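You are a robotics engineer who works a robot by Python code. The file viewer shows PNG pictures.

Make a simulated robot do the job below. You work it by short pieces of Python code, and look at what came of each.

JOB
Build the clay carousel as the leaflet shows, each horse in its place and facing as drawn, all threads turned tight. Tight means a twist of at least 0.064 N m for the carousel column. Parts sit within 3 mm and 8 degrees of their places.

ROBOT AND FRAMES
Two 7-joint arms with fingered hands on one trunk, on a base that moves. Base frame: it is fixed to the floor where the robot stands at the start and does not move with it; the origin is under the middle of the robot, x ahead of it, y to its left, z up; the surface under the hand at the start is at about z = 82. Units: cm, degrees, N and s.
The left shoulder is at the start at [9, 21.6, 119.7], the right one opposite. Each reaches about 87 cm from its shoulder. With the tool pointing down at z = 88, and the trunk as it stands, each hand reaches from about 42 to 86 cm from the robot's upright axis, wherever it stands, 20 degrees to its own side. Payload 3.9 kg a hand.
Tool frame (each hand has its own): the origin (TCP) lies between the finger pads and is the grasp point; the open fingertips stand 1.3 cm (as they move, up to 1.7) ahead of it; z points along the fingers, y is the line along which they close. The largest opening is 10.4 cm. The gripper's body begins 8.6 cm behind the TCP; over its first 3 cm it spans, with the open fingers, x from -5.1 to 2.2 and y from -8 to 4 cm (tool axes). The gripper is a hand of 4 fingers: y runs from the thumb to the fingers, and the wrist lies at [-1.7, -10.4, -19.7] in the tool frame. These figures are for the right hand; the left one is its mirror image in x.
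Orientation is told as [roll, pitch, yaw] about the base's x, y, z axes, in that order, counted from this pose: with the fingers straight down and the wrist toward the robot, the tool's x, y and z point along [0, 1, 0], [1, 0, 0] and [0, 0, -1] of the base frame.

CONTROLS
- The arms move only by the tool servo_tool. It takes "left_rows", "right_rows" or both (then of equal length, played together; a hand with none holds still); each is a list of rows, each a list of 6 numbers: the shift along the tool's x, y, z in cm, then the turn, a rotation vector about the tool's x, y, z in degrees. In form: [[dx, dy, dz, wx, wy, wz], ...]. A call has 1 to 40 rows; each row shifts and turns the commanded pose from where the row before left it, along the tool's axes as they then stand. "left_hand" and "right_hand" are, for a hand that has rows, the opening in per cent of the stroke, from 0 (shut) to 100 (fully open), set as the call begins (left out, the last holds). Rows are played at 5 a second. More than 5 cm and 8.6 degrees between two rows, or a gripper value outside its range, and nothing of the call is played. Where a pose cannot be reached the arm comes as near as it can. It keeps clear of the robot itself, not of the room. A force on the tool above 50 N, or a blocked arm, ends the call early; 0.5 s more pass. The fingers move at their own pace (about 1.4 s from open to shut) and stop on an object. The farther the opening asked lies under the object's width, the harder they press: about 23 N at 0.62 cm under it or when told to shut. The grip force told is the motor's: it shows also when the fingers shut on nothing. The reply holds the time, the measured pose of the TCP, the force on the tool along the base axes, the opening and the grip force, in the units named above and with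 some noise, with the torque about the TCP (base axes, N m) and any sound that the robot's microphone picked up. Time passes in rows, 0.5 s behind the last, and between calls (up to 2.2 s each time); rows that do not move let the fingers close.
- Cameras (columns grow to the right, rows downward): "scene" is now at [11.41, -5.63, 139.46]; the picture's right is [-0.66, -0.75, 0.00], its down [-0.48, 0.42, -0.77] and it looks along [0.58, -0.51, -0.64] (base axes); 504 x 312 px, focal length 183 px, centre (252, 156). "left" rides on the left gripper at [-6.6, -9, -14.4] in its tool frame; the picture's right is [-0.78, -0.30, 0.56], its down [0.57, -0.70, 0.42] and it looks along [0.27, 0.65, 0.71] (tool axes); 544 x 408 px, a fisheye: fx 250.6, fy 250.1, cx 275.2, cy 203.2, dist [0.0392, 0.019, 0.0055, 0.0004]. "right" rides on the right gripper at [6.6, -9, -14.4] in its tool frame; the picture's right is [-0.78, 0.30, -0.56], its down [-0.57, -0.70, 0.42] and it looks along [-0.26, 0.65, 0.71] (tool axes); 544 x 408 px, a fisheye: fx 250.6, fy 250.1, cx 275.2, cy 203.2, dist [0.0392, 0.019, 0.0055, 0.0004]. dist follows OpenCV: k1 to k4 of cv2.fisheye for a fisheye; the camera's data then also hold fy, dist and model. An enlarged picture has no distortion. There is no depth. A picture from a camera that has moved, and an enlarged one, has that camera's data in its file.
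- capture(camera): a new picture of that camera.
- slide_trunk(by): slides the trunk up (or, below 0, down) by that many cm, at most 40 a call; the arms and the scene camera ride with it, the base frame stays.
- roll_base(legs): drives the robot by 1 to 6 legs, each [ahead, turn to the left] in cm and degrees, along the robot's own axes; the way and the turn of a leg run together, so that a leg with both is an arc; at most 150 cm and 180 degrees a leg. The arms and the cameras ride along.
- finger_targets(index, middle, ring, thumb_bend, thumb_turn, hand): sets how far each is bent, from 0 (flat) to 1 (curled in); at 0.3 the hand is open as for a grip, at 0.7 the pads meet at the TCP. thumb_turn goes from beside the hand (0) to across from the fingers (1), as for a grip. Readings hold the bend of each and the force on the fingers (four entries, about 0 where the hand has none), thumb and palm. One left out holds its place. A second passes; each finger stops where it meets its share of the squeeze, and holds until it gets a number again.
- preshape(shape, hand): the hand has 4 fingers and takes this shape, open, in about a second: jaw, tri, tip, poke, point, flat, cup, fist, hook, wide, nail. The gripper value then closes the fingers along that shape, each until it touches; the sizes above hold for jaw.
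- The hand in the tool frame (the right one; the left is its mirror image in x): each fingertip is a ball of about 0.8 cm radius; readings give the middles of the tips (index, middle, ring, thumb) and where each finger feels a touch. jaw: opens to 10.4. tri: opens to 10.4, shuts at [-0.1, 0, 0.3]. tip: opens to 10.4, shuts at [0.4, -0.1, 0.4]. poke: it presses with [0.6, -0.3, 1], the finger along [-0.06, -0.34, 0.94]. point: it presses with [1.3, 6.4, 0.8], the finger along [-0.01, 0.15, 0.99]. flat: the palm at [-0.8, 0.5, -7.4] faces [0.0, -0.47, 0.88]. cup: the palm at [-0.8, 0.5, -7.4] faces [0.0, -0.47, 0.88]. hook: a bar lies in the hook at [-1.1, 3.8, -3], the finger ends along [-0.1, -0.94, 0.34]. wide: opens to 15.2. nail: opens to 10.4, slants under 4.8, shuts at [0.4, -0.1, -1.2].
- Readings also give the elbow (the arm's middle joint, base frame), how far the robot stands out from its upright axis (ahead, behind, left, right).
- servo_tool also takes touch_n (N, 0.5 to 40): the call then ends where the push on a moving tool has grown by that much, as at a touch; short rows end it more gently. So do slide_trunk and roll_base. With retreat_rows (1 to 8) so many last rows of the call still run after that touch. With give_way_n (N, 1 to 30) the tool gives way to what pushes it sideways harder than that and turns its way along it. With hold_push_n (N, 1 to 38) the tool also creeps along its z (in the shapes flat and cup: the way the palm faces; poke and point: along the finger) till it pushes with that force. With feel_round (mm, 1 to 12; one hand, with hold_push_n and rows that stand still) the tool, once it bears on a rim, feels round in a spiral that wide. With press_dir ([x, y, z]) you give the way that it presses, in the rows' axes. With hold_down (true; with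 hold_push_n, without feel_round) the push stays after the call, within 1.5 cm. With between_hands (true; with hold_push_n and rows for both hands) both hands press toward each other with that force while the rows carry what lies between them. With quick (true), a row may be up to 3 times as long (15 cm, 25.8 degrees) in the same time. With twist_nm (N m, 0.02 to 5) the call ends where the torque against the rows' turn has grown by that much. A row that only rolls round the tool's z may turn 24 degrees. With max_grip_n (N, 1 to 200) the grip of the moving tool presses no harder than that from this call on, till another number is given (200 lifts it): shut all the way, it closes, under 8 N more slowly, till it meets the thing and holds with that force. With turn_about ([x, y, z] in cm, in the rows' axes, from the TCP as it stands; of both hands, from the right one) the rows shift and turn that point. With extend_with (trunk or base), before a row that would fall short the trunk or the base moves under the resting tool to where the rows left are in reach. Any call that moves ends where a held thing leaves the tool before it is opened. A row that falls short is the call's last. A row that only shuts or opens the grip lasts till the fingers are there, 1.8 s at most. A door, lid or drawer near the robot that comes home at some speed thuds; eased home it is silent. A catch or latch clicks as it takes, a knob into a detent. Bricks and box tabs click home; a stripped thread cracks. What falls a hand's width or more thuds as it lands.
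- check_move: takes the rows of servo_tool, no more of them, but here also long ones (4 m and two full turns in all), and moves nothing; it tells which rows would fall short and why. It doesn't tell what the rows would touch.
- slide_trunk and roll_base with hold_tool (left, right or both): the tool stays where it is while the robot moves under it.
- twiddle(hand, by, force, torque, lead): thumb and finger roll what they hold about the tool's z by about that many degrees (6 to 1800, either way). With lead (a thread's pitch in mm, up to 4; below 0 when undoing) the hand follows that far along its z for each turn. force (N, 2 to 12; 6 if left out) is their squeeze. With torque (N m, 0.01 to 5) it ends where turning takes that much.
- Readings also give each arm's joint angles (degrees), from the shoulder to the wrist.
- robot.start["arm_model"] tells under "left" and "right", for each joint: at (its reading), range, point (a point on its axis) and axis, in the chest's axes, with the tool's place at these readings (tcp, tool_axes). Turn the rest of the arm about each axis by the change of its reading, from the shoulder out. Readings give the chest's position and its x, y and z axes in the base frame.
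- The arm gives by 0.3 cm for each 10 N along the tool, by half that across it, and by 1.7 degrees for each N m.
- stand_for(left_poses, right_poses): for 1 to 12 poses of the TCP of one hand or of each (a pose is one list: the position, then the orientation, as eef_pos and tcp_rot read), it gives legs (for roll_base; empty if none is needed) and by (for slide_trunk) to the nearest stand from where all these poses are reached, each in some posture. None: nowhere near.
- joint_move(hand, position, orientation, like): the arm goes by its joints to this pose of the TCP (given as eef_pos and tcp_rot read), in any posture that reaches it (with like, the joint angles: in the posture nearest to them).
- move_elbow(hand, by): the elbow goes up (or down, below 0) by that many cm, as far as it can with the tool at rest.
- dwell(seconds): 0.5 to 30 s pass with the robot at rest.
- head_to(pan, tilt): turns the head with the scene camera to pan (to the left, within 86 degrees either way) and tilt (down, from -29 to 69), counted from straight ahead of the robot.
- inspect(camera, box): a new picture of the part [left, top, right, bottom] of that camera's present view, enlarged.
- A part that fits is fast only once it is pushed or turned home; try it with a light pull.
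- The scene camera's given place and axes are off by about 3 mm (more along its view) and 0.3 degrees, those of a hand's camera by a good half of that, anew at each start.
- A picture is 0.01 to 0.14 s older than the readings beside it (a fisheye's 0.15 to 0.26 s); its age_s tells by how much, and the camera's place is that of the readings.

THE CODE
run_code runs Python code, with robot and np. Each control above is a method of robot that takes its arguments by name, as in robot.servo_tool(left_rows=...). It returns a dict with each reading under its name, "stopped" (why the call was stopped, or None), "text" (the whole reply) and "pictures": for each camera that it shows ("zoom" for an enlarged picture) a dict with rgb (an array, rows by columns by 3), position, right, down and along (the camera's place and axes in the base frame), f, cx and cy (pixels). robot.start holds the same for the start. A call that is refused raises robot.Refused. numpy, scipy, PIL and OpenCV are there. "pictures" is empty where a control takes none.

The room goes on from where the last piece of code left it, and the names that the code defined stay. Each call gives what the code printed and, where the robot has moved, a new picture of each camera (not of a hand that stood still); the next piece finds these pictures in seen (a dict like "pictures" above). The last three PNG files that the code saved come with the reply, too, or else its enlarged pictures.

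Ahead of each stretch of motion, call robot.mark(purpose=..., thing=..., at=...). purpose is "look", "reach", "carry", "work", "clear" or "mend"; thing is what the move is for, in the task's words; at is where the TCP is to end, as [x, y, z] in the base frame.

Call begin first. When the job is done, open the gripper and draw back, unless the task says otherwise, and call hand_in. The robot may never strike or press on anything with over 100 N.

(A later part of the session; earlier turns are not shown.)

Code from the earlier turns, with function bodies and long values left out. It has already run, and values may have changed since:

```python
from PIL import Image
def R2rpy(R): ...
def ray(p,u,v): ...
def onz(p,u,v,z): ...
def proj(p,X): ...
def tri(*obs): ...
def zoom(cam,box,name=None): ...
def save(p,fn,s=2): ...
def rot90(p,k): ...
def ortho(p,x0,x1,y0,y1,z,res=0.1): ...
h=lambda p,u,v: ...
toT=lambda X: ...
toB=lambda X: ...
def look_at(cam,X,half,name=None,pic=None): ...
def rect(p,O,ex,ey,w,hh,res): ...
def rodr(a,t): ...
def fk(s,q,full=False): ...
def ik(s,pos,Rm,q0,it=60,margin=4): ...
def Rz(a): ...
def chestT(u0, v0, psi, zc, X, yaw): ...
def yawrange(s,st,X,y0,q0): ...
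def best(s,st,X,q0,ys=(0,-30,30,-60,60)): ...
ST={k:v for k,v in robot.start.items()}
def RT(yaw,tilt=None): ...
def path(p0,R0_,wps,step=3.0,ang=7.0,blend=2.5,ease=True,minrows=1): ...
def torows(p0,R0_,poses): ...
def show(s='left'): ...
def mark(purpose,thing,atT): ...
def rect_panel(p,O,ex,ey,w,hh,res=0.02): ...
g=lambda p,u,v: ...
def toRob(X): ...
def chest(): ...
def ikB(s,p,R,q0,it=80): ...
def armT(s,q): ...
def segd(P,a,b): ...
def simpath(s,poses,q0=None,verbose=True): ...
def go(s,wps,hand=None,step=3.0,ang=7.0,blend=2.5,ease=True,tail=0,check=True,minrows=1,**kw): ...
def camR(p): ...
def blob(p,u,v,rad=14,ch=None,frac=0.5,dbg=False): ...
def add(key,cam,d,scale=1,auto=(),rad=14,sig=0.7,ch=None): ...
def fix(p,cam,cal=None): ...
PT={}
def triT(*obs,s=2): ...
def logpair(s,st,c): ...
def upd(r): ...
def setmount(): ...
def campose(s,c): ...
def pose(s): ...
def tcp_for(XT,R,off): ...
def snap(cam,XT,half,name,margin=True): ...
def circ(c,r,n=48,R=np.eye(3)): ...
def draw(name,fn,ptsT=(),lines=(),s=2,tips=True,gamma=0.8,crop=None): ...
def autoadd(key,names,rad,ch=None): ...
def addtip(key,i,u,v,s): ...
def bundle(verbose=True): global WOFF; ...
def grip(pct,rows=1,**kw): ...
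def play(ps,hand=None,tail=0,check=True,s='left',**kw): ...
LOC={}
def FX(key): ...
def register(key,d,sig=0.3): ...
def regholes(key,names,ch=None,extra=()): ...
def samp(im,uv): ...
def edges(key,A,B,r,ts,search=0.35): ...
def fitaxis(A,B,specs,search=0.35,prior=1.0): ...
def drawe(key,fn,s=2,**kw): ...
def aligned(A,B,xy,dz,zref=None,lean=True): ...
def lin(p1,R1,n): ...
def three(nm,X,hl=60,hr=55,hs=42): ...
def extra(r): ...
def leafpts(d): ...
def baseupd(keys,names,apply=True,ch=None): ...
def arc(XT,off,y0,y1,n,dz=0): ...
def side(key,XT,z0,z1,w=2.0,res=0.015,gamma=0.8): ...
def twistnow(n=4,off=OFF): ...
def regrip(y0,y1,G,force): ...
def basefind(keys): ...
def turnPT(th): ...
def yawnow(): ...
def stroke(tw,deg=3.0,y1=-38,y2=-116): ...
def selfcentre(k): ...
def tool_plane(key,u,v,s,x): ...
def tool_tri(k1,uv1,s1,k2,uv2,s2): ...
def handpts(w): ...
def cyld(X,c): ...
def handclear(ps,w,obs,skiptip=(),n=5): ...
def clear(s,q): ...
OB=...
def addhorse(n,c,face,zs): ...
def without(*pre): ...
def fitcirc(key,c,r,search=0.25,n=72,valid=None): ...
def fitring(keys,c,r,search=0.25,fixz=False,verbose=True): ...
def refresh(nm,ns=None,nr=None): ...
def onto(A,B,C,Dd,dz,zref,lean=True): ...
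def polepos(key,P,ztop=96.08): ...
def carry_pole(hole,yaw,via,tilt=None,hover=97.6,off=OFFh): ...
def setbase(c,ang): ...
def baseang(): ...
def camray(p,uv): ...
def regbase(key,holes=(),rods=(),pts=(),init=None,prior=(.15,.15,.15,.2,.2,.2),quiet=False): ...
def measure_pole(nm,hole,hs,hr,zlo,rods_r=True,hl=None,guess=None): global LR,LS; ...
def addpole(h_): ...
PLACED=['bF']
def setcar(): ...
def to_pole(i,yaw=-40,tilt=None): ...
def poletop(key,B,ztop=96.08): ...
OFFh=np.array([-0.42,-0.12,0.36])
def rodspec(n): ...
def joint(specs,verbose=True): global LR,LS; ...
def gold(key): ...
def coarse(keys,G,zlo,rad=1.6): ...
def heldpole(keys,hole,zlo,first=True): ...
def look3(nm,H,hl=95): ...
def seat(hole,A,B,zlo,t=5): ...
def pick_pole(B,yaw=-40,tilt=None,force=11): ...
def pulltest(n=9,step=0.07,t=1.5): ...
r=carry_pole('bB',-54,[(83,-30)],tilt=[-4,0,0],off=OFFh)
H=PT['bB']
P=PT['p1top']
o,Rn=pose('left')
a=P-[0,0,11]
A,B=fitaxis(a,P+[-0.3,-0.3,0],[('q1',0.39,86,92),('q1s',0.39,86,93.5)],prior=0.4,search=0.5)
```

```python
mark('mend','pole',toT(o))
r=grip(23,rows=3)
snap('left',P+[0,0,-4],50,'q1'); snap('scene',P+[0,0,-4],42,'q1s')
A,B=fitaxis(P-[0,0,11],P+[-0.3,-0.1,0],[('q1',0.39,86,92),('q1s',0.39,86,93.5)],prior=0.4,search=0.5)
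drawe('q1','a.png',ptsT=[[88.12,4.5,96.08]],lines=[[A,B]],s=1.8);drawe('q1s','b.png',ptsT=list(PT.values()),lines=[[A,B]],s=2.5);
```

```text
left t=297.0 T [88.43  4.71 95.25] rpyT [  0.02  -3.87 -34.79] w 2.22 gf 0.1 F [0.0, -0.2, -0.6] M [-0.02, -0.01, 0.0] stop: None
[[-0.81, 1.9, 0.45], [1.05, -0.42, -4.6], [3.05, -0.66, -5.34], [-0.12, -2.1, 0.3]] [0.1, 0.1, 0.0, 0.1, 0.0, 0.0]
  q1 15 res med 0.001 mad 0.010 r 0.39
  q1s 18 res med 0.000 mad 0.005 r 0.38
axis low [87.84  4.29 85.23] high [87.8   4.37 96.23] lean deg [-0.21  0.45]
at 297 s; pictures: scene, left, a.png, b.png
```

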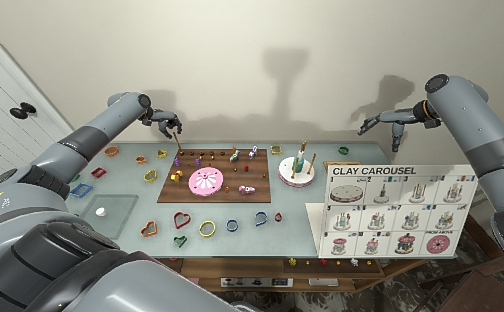

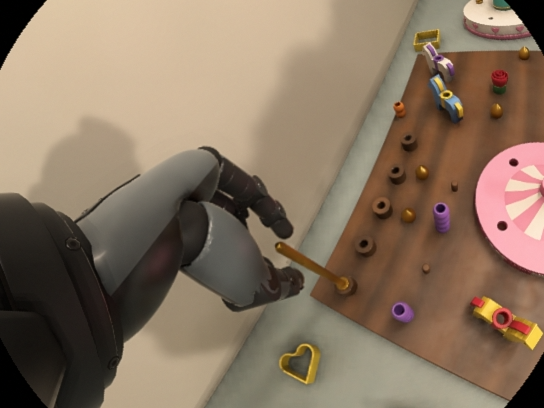

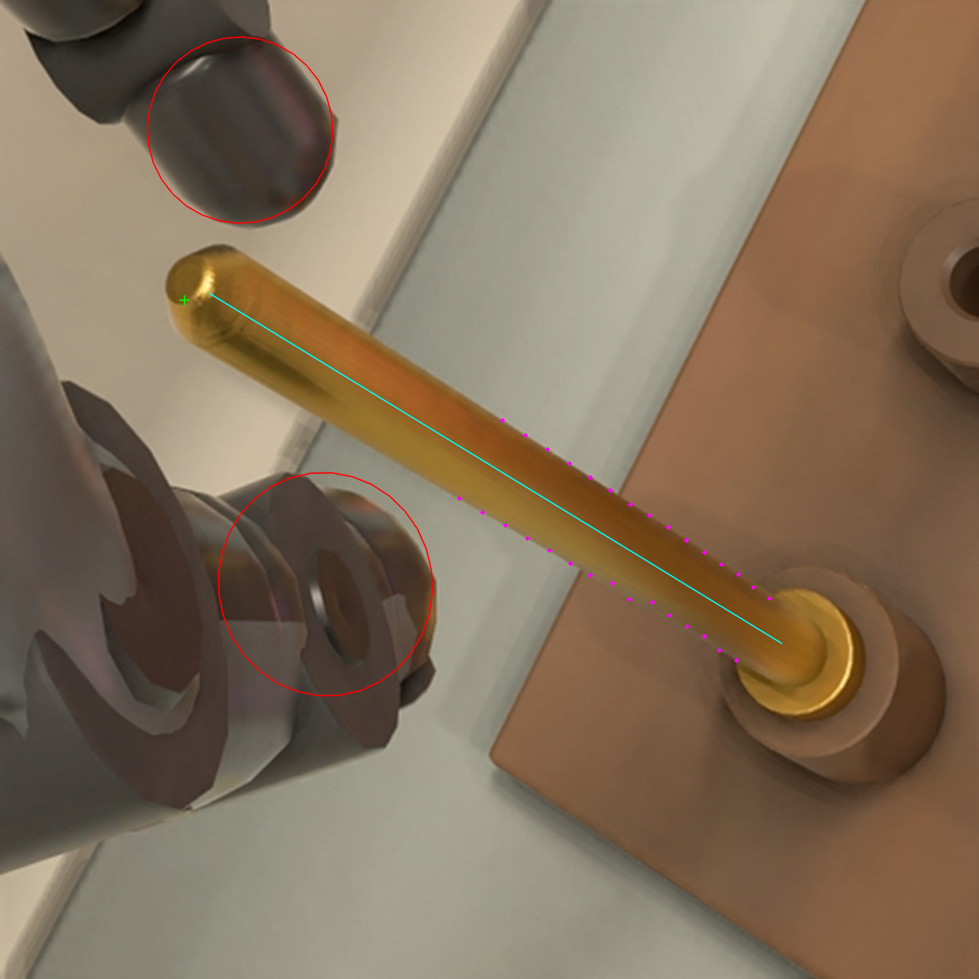

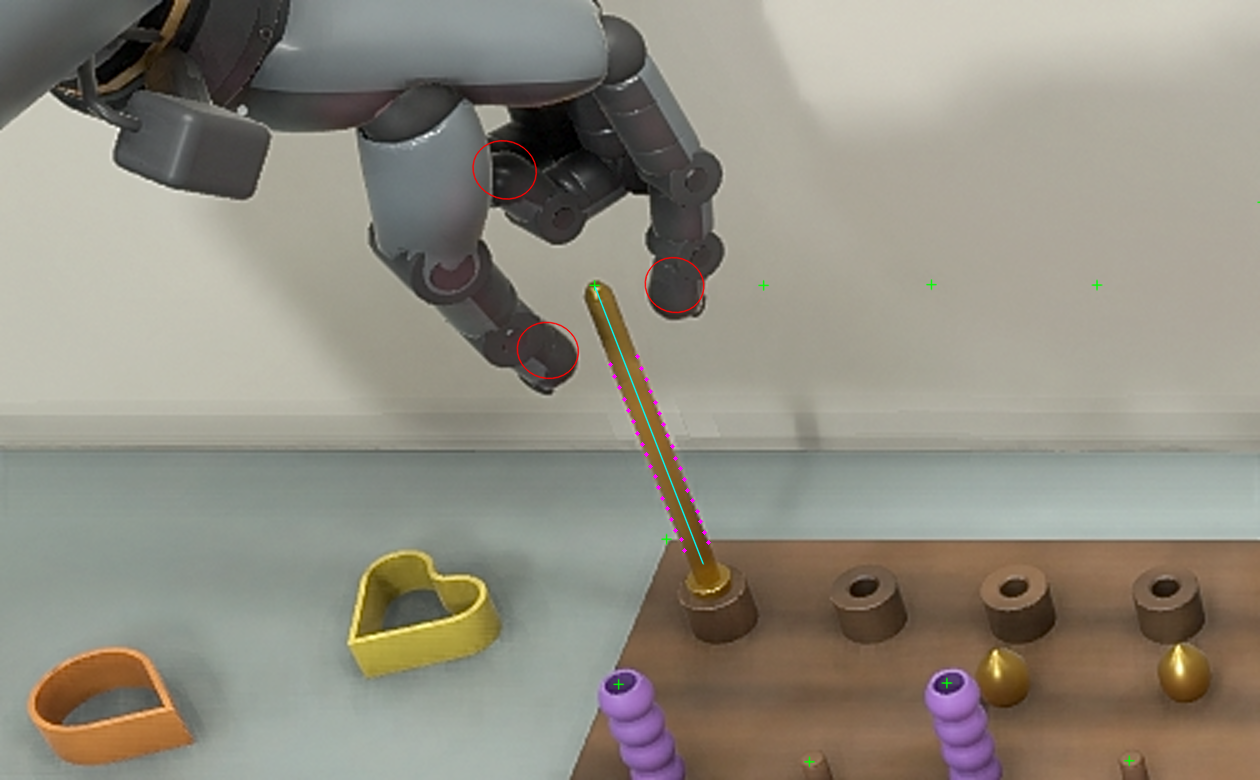

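```python
X=poletop('q1',B); o,Rn=pose('left'); G=np.r_[X[:2],94.85]; print('in tool',Rn.T@(toB(G)-o))
OFFp=np.array([-0.29,-0.12,0.38])
play(lin(toB(G)-Rn@OFFp,Rn,1),tail=2); o,Rn=pose('left'); print('in tool',Rn.T@(toB(G)-o))
r=grip(0,rows=2,max_grip_n=10); print(ST['left_touch'])
ff=ST['left_finger forces']; assert min(ff[0],ff[4])>5
r=carry_pole('bB',-54,[(83,-30)],tilt=[-4,0,0],off=OFFh); assert not r['stopped']
H=PT['bB']; look3('q6',H)
joint({'q6s':([],['bF','bL']),'q6r':([],['bF','bR','bL','pin']),'q6':([],['bF','bL'])}); bC=PT['bC']
A,B=heldpole(['q6','q6r','q6s'],'bB',85.6)
```

```text
top [88.21  4.35 96.08]
in tool [-0.43 -0.    0.4 ]
left t=297.7 T [88.49  4.52 95.13] rpyT [  0.01  -3.86 -34.74] w 2.22 gf 0.0 F [0.5, 0.6, -0.2] M [0.02, -0.04, -0.02] stop: None
in tool [-0.3  -0.15  0.27]
left t=299.4 T [88.49  4.53 95.12] rpyT [ -0.02  -3.88 -34.72] w 0.18 gf 4.4 F [0.4, 0.3, -0.6] M [-0.01, -0.01, -0.01] stop: None
[[-0.65, 0.66, 0.44], [1.11, -0.33, -5.13], [3.03, -0.71, -6.13], [0.1, -1.03, 0.33]] [4.5, 0.0, 0.0, 0.1, 4.9, 0.0]
[[-0.63, 0.19, 0.37], None, None, [-0.28, -0.51, 0.36]]
Traceback (most recent call last):
  File "code86", line 6, in <module>
    ff=ST['left_finger forces']; assert min(ff[0],ff[4])>5
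                                        ^^^^^^^^^^^^^^^^^^
AssertionError
at 299 s; pictures: scene, left
```

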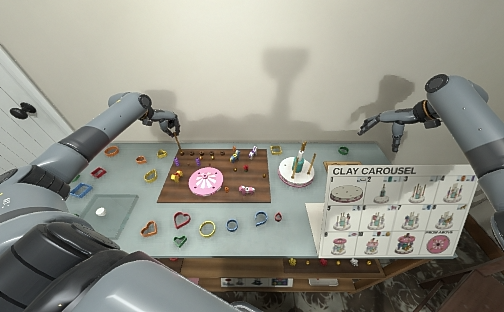

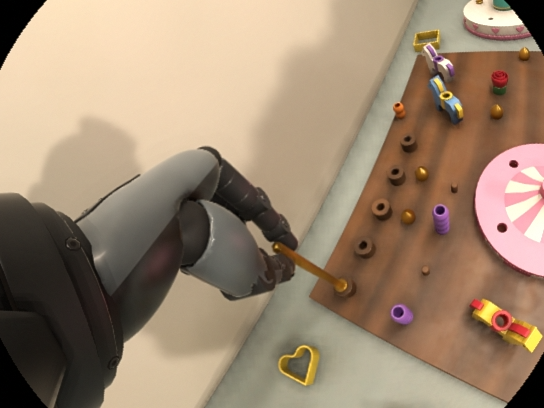

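```python
import inspect as _i
r=robot.capture(camera='left'); print(r['text'])
Image.fromarray(np.array(r['pictures']['left']['rgb'])).resize((1088,816),Image.BICUBIC).save('a.png')
r=robot.capture(camera='scene'); Image.fromarray(np.array(r['pictures']['scene']['rgb'])).resize((1512,936),Image.BICUBIC).save('b.png')
print(OB)
```

```text
taken
{'board': (77, -14.7, 80, 82.5, 26), 'roof': (np.float64(71.59300450659507), np.float64(-10.24113193127064), 82, 83.9, 7.2), 'roofcone': (np.float64(71.59300450659507), np.float64(-10.24113193127064), 82, 85.3, 3), 'roofknob': (np.float64(71.59300450659507), np.float64(-10.24113193127064), 82, 86.7, 1.15), 'drum': (np.float64(77.2426778073905), np.float64(-48.6949167118568), 82, 90.35, 2.13), 'f1': (np.float64(84.67799345221023), np.float64(-5.482837944199609), 82, np.float64(84.60393352351034), 0.75), 'f2': (np.float64(84.90278128424109), np.float64(-11.158110114065892), 82, np.float64(84.61711984104406), 0.75), 'f3': (np.float64(77.85605657366773), np.float64(-21.932158138191525), 82, np.float64(84.45256368517681), 0.75), 'f4': (np.float64(74.48248097124505), np.float64(-34.5760459679845), 82, np.float64(84.4180362385056), 0.75), 'rose': (np.float64(77.839162661161), np.float64(-26.687414870927075), 82, np.float64(85.4274280151514), 1.1), 'or1': (np.float64(66.91832893565581), np.float64(-19.314162595131837), 82, np.float64(84.84663644303262), 0.75), 'or2': (np.float64(90.97544852398826), np.float64(-20.558228898816008), 82, np.float64(84.81994149792973), 0.75), 'pu1': (np.float64(80.83671609039833), np.float64(4.340169436299928), 82, np.float64(87.05155036788601), 0.75), 'pu2': (np.float64(80.955669828812), np.float64(-5.212271672464298), 82, np.float64(87.02531541535359), 0.75), 'wh0': (np.float64(84.63805706489671), np.float64(-28.161838123291872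), np.float64(82.53969637079035), np.float64(86.13969637079036), 0.85), 'wh1': (np.float64(85.48070595232758), np.float64(-28.868904493947063), np.float64(82.53969637079035), np.float64(86.23969637079036), 0.85), 'wh2': (np.float64(86.55316817269416), np.float64(-29.76880714750822), np.float64(82.53969637079035), np.float64(85.93969637079036), 0.85), 'wh3': (np.float64(87.62563039306073), np.float64(-30.668709801069376), np.float64(82.53969637079035), np.float64(87.83969637079036), 0.85), 'wh4': (np.float64(88.3150703918678), np.float64(-31.24721864978726), np.float64(82.53969637079035), np.float64(88.23969637079036), 0.85), 'wh5': (np.float64(88.85130150205109), np.float64(-31.69716997656784), np.float64(82.53969637079035), np.float64(87.43969637079036), 0.85), 'bh0': (np.float64(82.32941571577955), np.float64(-19.684345000209557), np.float64(82.54634367000267), np.float64(86.14634367000268), 0.85), 'bh1': (np.float64(83.10723317508474), np.float64(-20.462162459514758), np.float64(82.54634367000267), np.float64(86.24634367000267), 0.85), 'bh2': (np.float64(84.09718266874592), np.float64(-21.452111953175926), np.float64(82.54634367000267), np.float64(85.94634367000268), 0.85), 'bh3': (np.float64(85.08713216240709), np.float64(-22.442061446837094), np.float64(82.54634367000267), np.float64(87.84634367000268), 0.85), 'bh4': (np.float64(85.72352826547497), np.float64(-23.078457549904986), np.float64(82.54634367000267), np.float64(88.24634367000267), 0.85), 'bh5': (np.float64(86.21850301230556), np.float64(-23.573432296735568), np.float64(82.54634367000267), np.float64(87.44634367000268), 0.85), 'ph0': (np.float64(65.83866967038915), np.float64(-30.047318243776623), np.float64(82.4685703601415), np.float64(86.0685703601415), 0.85), 'ph1': (np.float64(65.83866967038915), np.float64(-28.94731824377662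), np.float64(82.4685703601415), np.float64(86.1685703601415), 0.85), 'ph2': (np.float64(65.83866967038915), np.float64(-27.547318243776623), np.float64(82.4685703601415), np.float64(85.8685703601415), 0.85), 'ph3': (np.float64(65.83866967038915), np.float64(-26.147318243776624), np.float64(82.4685703601415), np.float64(87.76857036014151), 0.85), 'ph4': (np.float64(65.83866967038915), np.float64(-25.247318243776622), np.float64(82.4685703601415), np.float64(88.1685703601415), 0.85), 'ph5': (np.float64(65.83866967038915), np.float64(-24.547318243776623), np.float64(82.4685703601415), np.float64(87.3685703601415), 0.85), 'yh0': (np.float64(75.6716199245774), np.float64(1.6400176129096316), np.float64(82.61154078045911), np.float64(86.21154078045912), 0.85), 'yh1': (np.float64(74.5716199245774), np.float64(1.6400176129096316), np.float64(82.61154078045911), np.float64(86.31154078045911), 0.85), 'yh2': (np.float64(73.1716199245774), np.float64(1.6400176129096318), np.float64(82.61154078045911), np.float64(86.01154078045911), 0.85), 'yh3': (np.float64(71.7716199245774), np.float64(1.640017612909632), np.float64(82.61154078045911), np.float64(87.91154078045912), 0.85), 'yh4': (np.float64(70.8716199245774), np.float64(1.640017612909632), np.float64(82.61154078045911), np.float64(88.31154078045911), 0.85), 'yh5': (np.float64(70.1716199245774), np.float64(1.6400176129096322), np.float64(82.61154078045911), np.float64(87.51154078045911), 0.85), 'base': (np.float64(77.2426778073905), np.float64(-48.6949167118568), 82, 84.33, 8.1), 'shaft': (np.float64(77.2426778073905), np.float64(-48.6949167118568), 82, 94.9, 1.0), 'pin': (np.float64(77.2426778073905), np.float64(-48.6949167118568), 82, 99.35, 0.4), 'PbF': (np.float64(74.79623021586757), np.float64(-53.28347794408762), 82, 96.45,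 0.41), 'PbR': (np.float64(81.83123903962132), np.float64(-51.14136430337973), 82, 96.45, 0.41), 'PbL': (np.float64(72.65411657515969), np.float64(-46.248469120333866), 82, 96.45, 0.41)}
at 299 s; pictures: a.png, b.png
```

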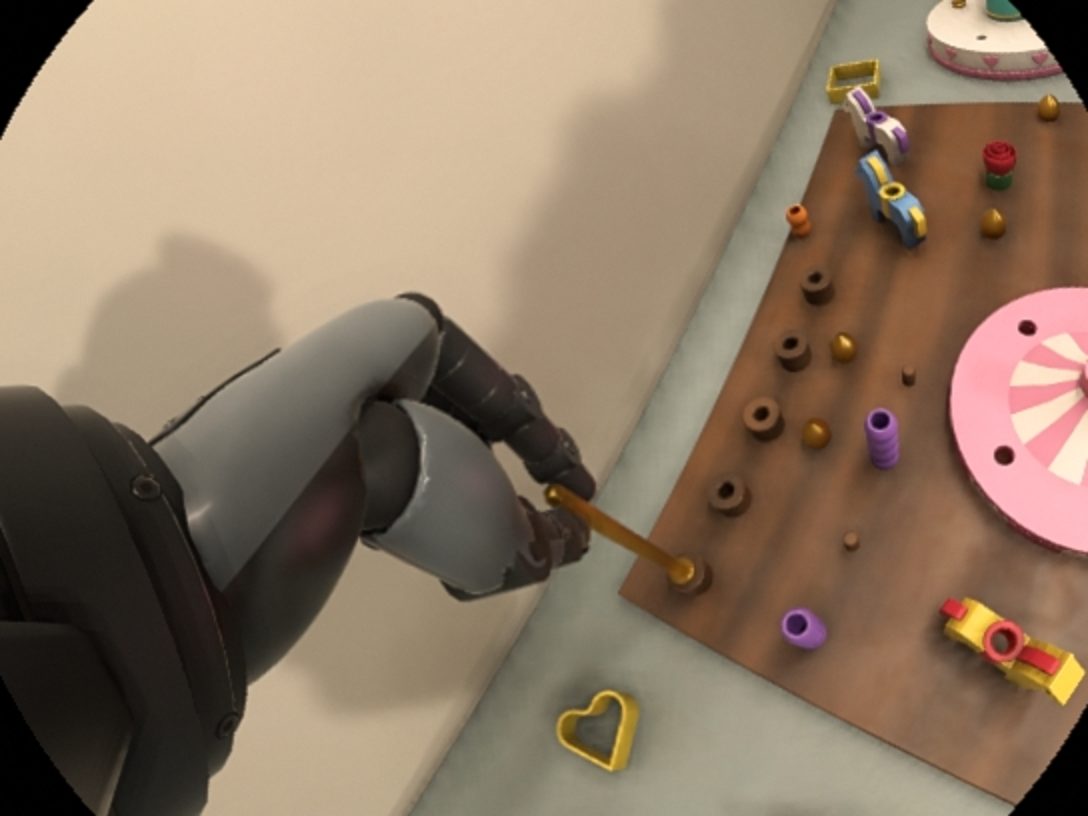

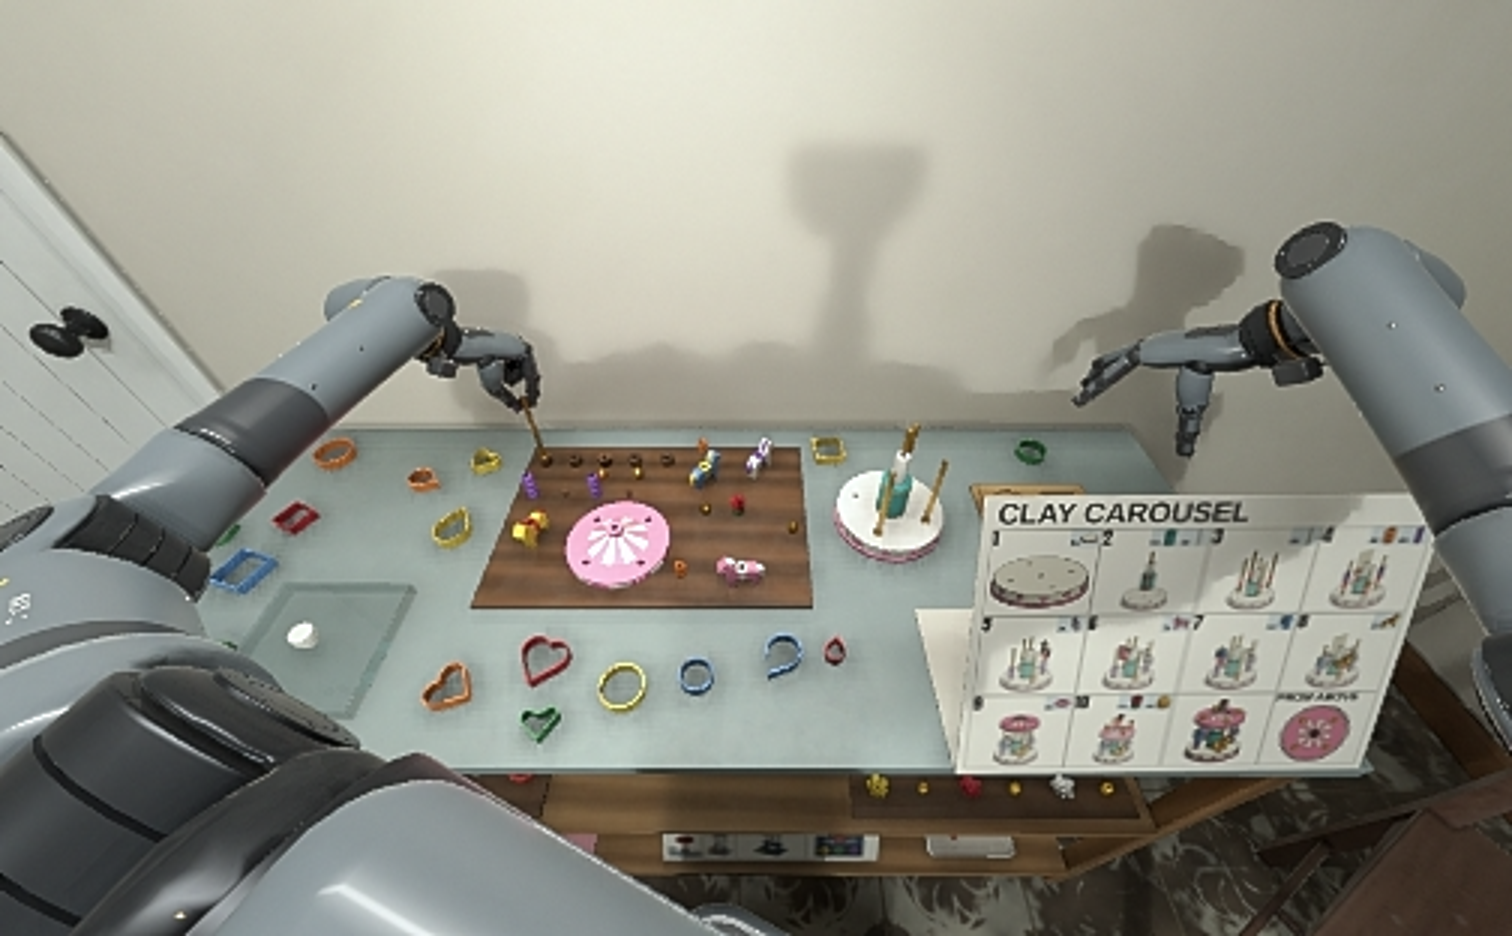

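```python
o,Rn=pose('left'); G=toT(o+Rn@OFFh); print(G)
print({k:ST[k] for k in ST if k.startswith('left_')})
three('k1',G-[0,0,3],60,30,22)
draw('k1','a.png'); draw('k1s','b.png'); draw('k1r','c.png')
```

```text
[88.17  4.24 94.75]
{'left_eef_pos': [82.11, -33.25, 95.12], 'left_tcp_rot': [0.0, -3.9, -59.8], 'left_contact_force': [0.4, 0.3, -0.6], 'left_moment': [-0.01, -0.01, -0.01], 'left_grip_width': 0.18, 'left_grip_force': 4.4, 'left_shape': 'tip', 'left_bend': [0.7, 0.97, 1.0, 0.69, 1.0], 'left_finger forces': [4.5, 0.0, 0.0, 0.1, 4.9, 0.0], 'left_fingertips': [[-0.65, 0.66, 0.44], [1.11, -0.33, -5.13], [3.03, -0.71, -6.13], [0.1, -1.03, 0.33]], 'left_joint angles': [7.9, 72.5, -1.3, 78.2, 87.2, -54.5, -24.1], 'left_elbow': [46.13, -6.68, 114.98], 'left_mean force': [0.01, -0.06, 0.12], 'left_touch': [[-0.63, 0.19, 0.37], None, None, [-0.28, -0.51, 0.36]]}
at 299 s; pictures: a.png, b.png, c.png
```

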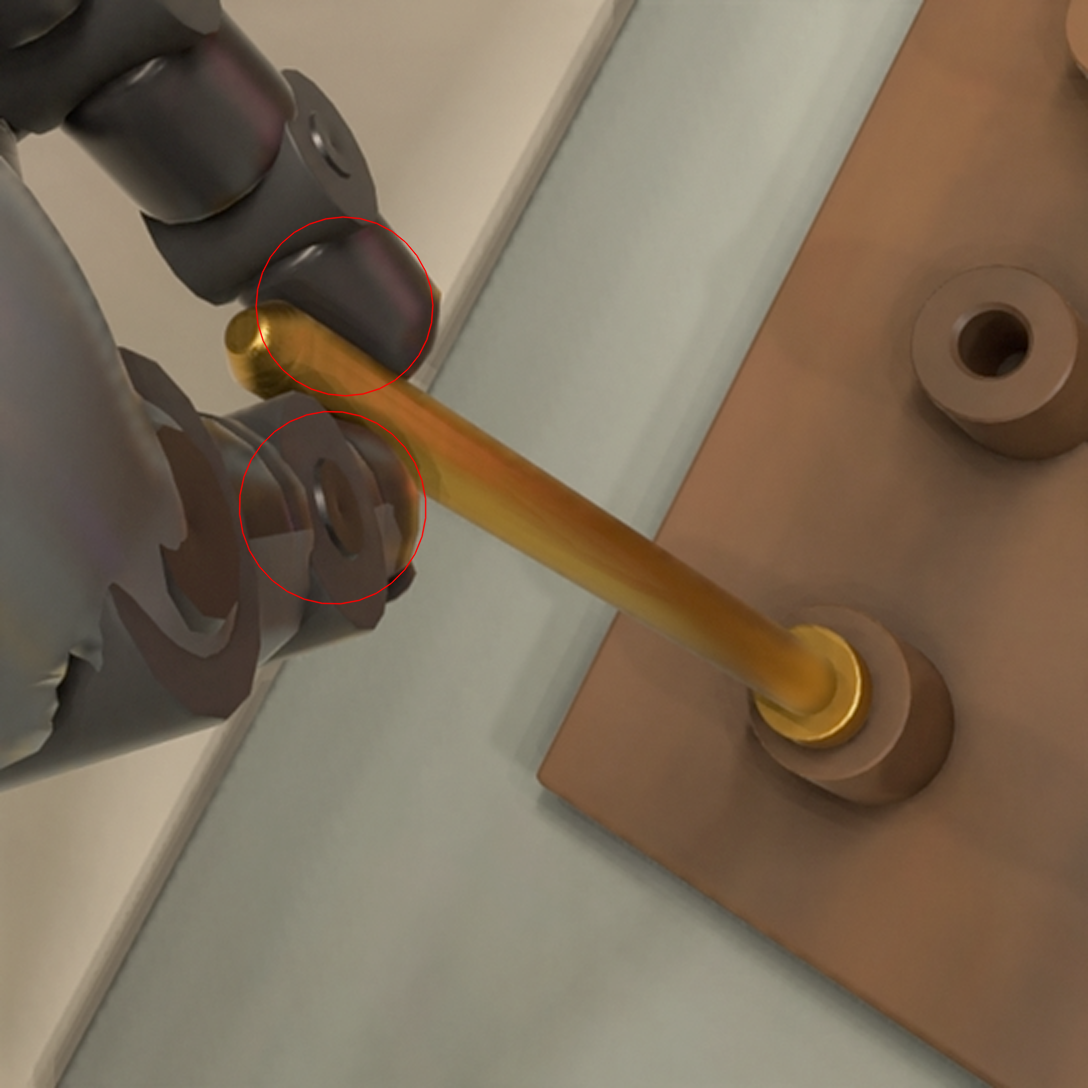

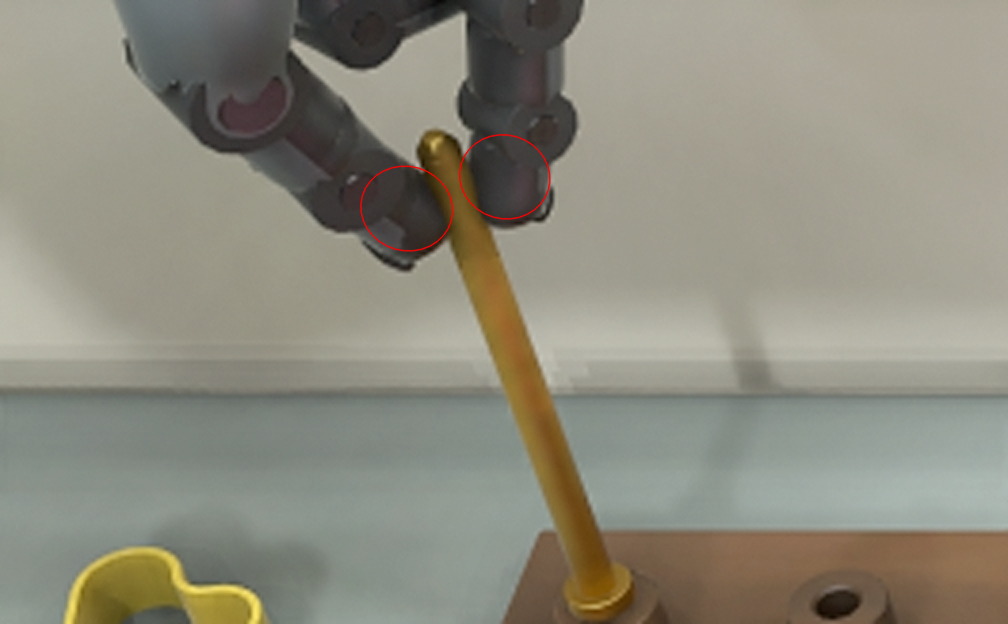

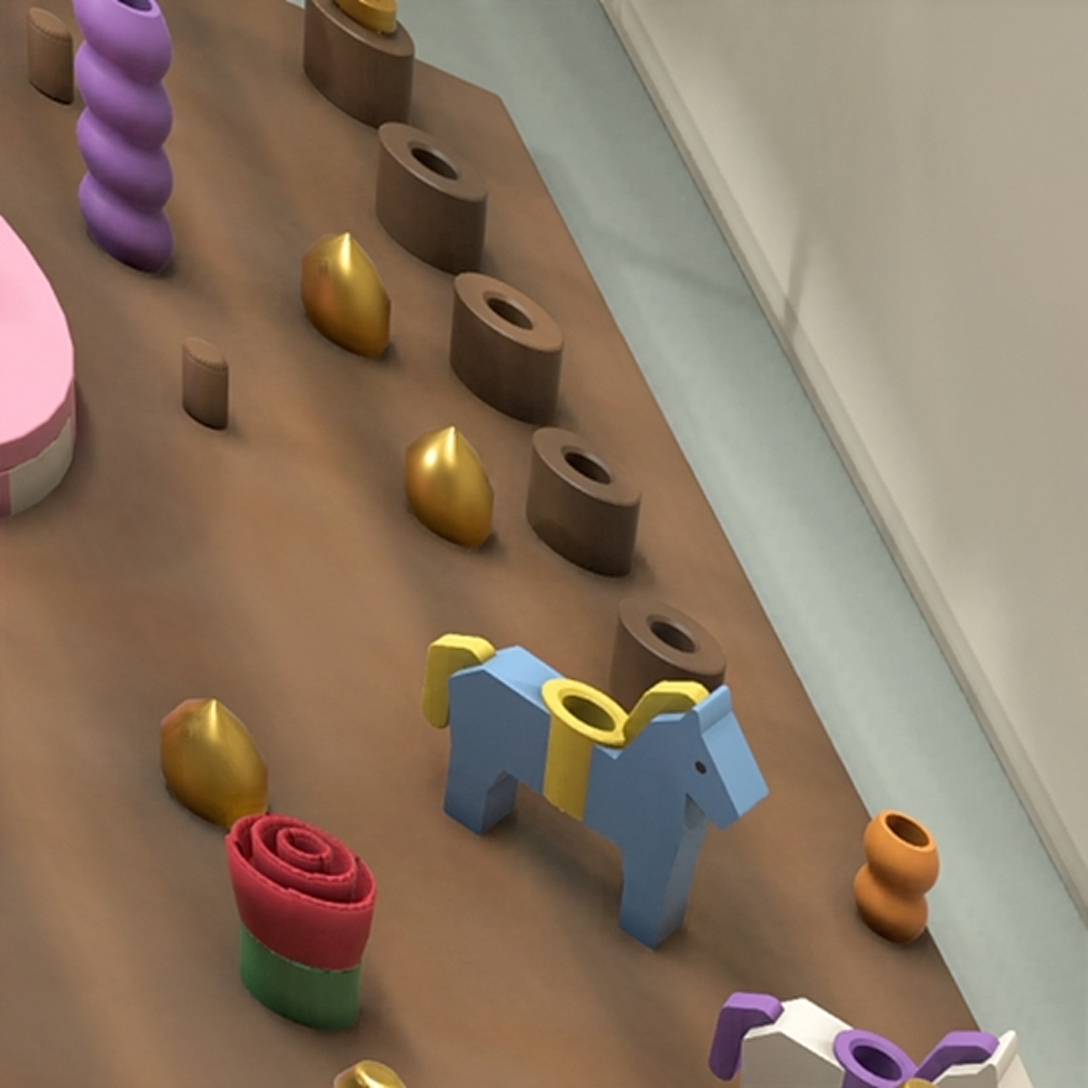

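```python
r=carry_pole('bB',-54,[(83,-30)],tilt=[-4,0,0],off=OFFh); print(ST['left_finger forces'],ST['left_touch'])
assert not r['stopped']
H=PT['bB']; look3('q6',H); joint({'q6s':([],['bF','bL']),'q6r':([],['bF','bR','bL','pin']),'q6':([],['bF','bL'])}); A,B=heldpole(['q6','q6r','q6s'],'bB',85.6)
```

```text
27 rod [(np.float64(0.5), 'base'), (np.float64(1.9), 'bh4'), (np.float64(2.2), 'bh3'), (np.float64(2.5), 'drum')] hand {'pin': (2.83, 'inde'), 'shaft': (3.63, 'indeT'), 'PbR': (4.68, 'inde')}
ikerr 0.01 {'fore': 11.9, 'wr': 13.4, 'hand': 18.8, 'cam': 12.7, 'fing': 20.4, 'parts': 15.5, 'wall': 14.5, 'elbowdeg': 78.8} q [ 46.  43. -42.  95.  50. -61.  19.]
left t=305.4 T [ 80.09 -43.96  98.03] rpyT [  0.08  -3.93 -53.85] w 0.16 gf 4.7 F [-0.4, 0.3, 0.1] M [0.0, -0.02, -0.03] stop: None
[4.2, 0.1, 0.0, 0.0, 4.5, 0.0] [[-0.74, 0.2, 0.32], None, None, [-0.41, -0.52, 0.31]]
  q6s [ 0.   -0.01  0.03  0.01 -0.02  0.01] px [] rods 26 mad 0.010
  q6r [-0.32  0.   -0.07 -0.15  0.65  0.02] px [] rods 42 mad 0.005
  q6 [ 0.04  0.03 -0.05  0.07  0.06  0.17] px [] rods 24 mad 0.003
base [ 77.19 -48.68] angle 62.04
  q6 15 res med -0.003 mad 0.003 r 0.40
  q6r 15 res med -0.001 mad 0.018 r 0.43
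  q6s 15 res med 0.005 mad 0.006 r 0.39
axis low [ 79.48 -44.39  85.6 ] high [ 79.79 -44.28  98.1 ] lean deg [1.44 0.51]
tip off [-0.15 -0.31  1.27]
at 305 s; pictures: scene, left, a.png, b.png, c.png
```

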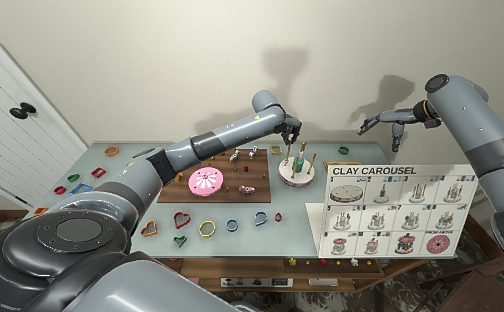

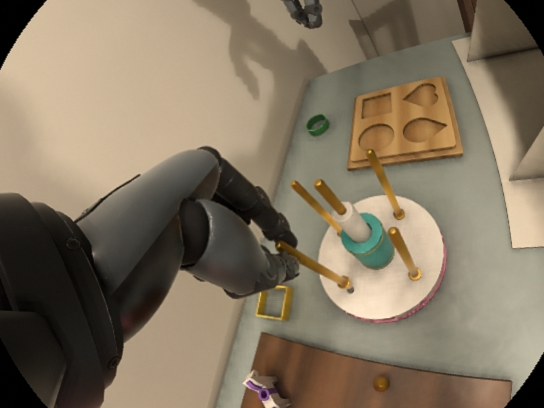

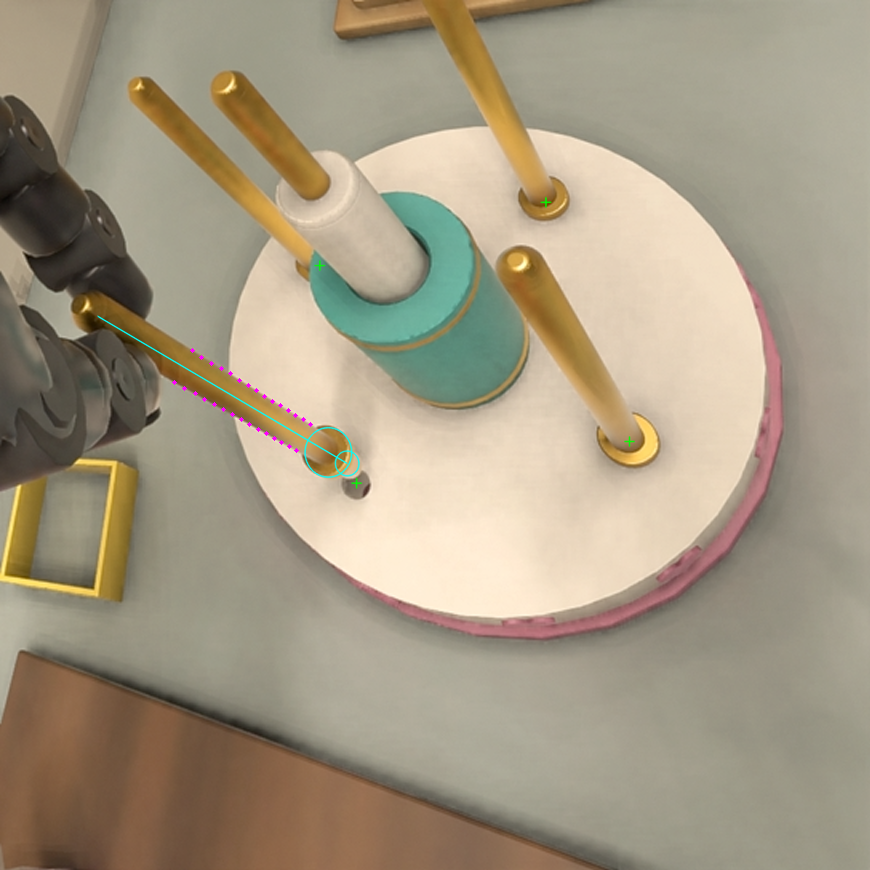

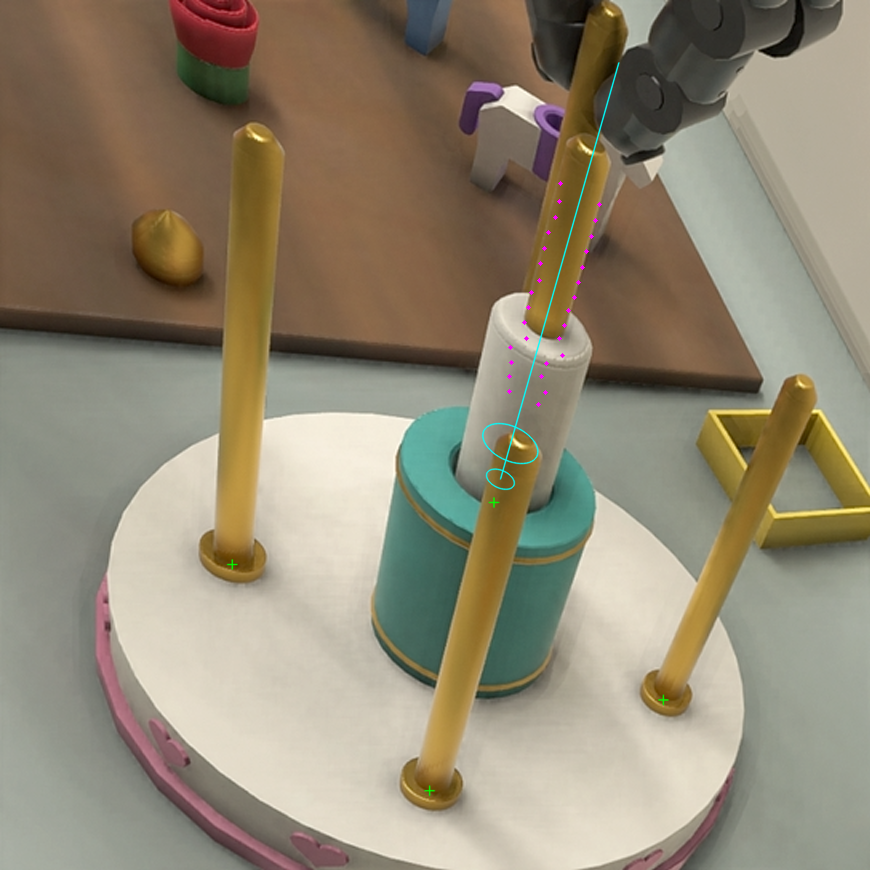

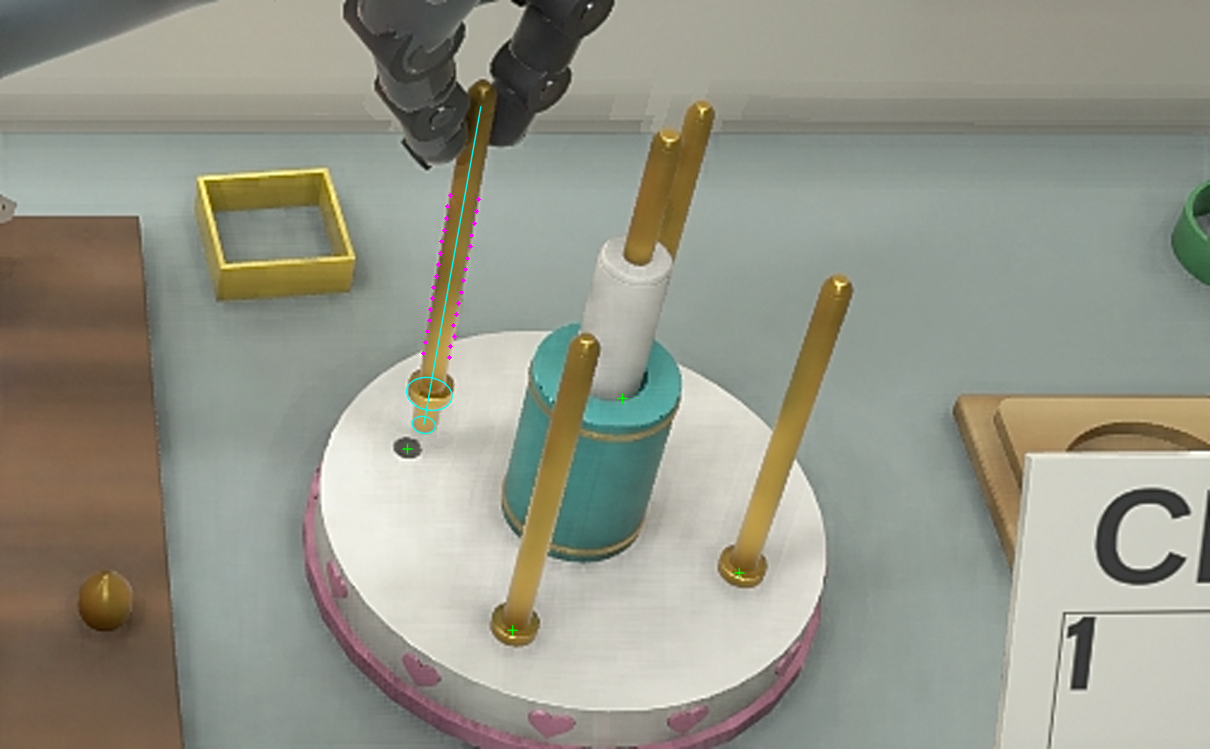

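```python
H=PT['bB']; A,B=heldpole(['q6','q6s'],'bB',85.6)
for k in ('q6','q6s','q6r'):
    c=toT(FX(k)['position']); d=H-c; print(k,c,np.degrees(np.arctan2(d[1],d[0])))
o,Rn=pose('left'); t=ST['left_touch']; print('pinch',toT(o+Rn@((np.array(t[0])+t[3])/2)), 'axis at that z',A+(B-A)*(97.7-85.6)/12.5)
drawe('q6r','c.png',ptsT=[H],lines=[[A,B+(B-A)*0.08]],tips=True,s=1.6)
```

```text
q6 15 res med 0.001 mad 0.003 r 0.40
  q6s 15 res med 0.002 mad 0.007 r 0.39
axis low [ 79.49 -44.4   85.6 ] high [ 79.59 -44.21  98.1 ] lean deg [0.47 0.85]
tip off [-0.14 -0.31  1.27]
q6 [ 68.9  -39.78 111.67] -21.871975197670054
q6s [ 25.38 -29.18 144.89] -15.358655550967963
q6r [ 63.31 -73.53 117.5 ] 61.01192274877157
pinch [ 79.55 -44.18  97.7 ] axis at that z [ 79.59 -44.22  97.7 ]
at 305 s; pictures: a.png, b.png, c.png
```

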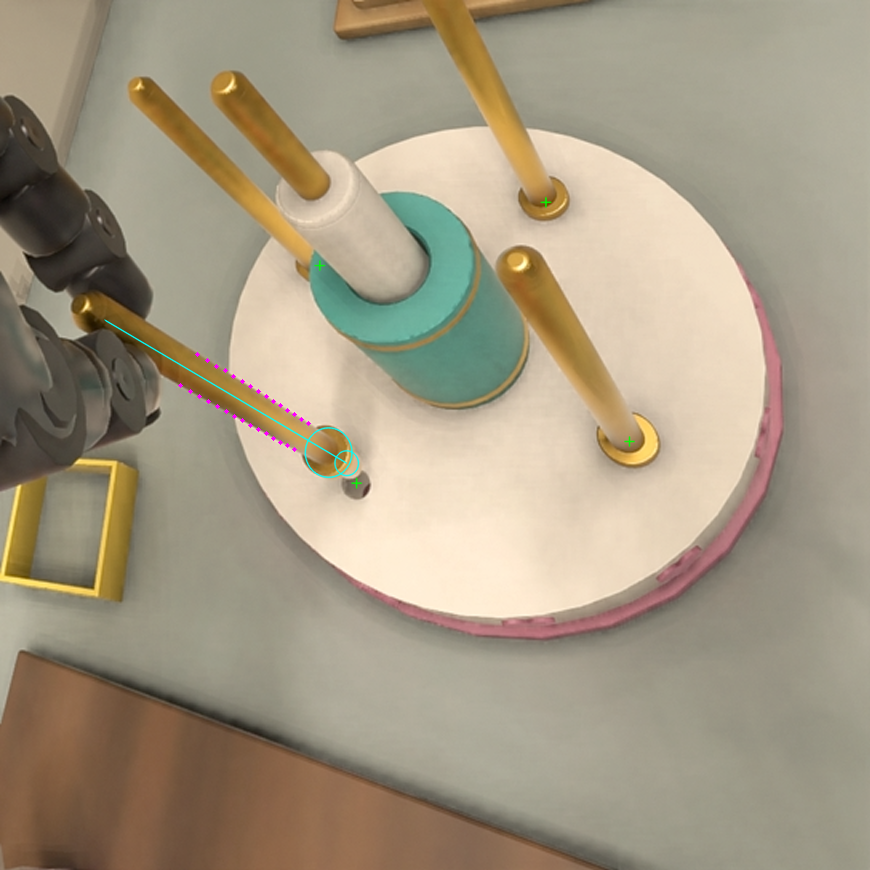

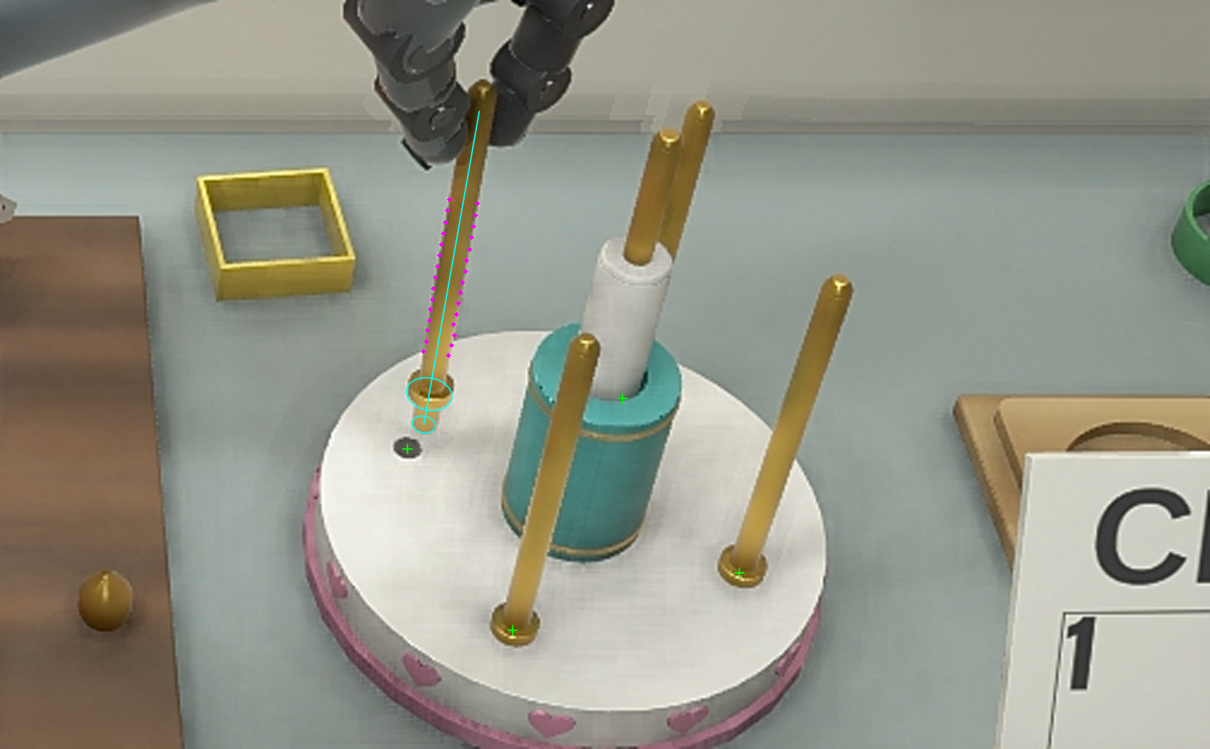

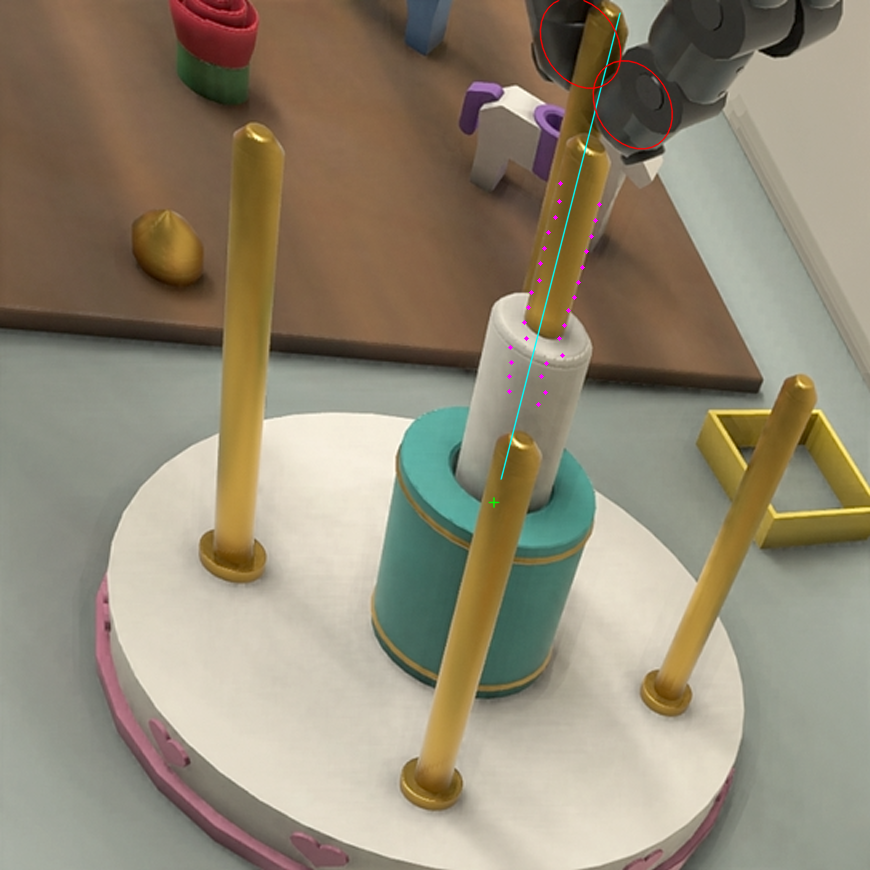

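```python
save(np.hstack([side('q6r',(A+B)/2,88,100,w=1.5),]),'a.png',1.3)
snap('left',A+[0,0,0.5],22,'q6z'); LOC['q6z']=LOC['q6']; snap('scene',A+[0,0,0.5],20,'q6sz'); LOC['q6sz']=LOC['q6s']
ln=[[A,B]]+[circ(A+(B-A)*dz/12.5,r_) for dz,r_ in ((0,.35),(1.35,.68),(1.65,.68))]
draw('q6z','b.png',[H],ln,tips=False);draw('q6sz','c.png',[H],ln,tips=False,s=2.4)
```

```text
at 305 s; pictures: a.png, b.png, c.png
```

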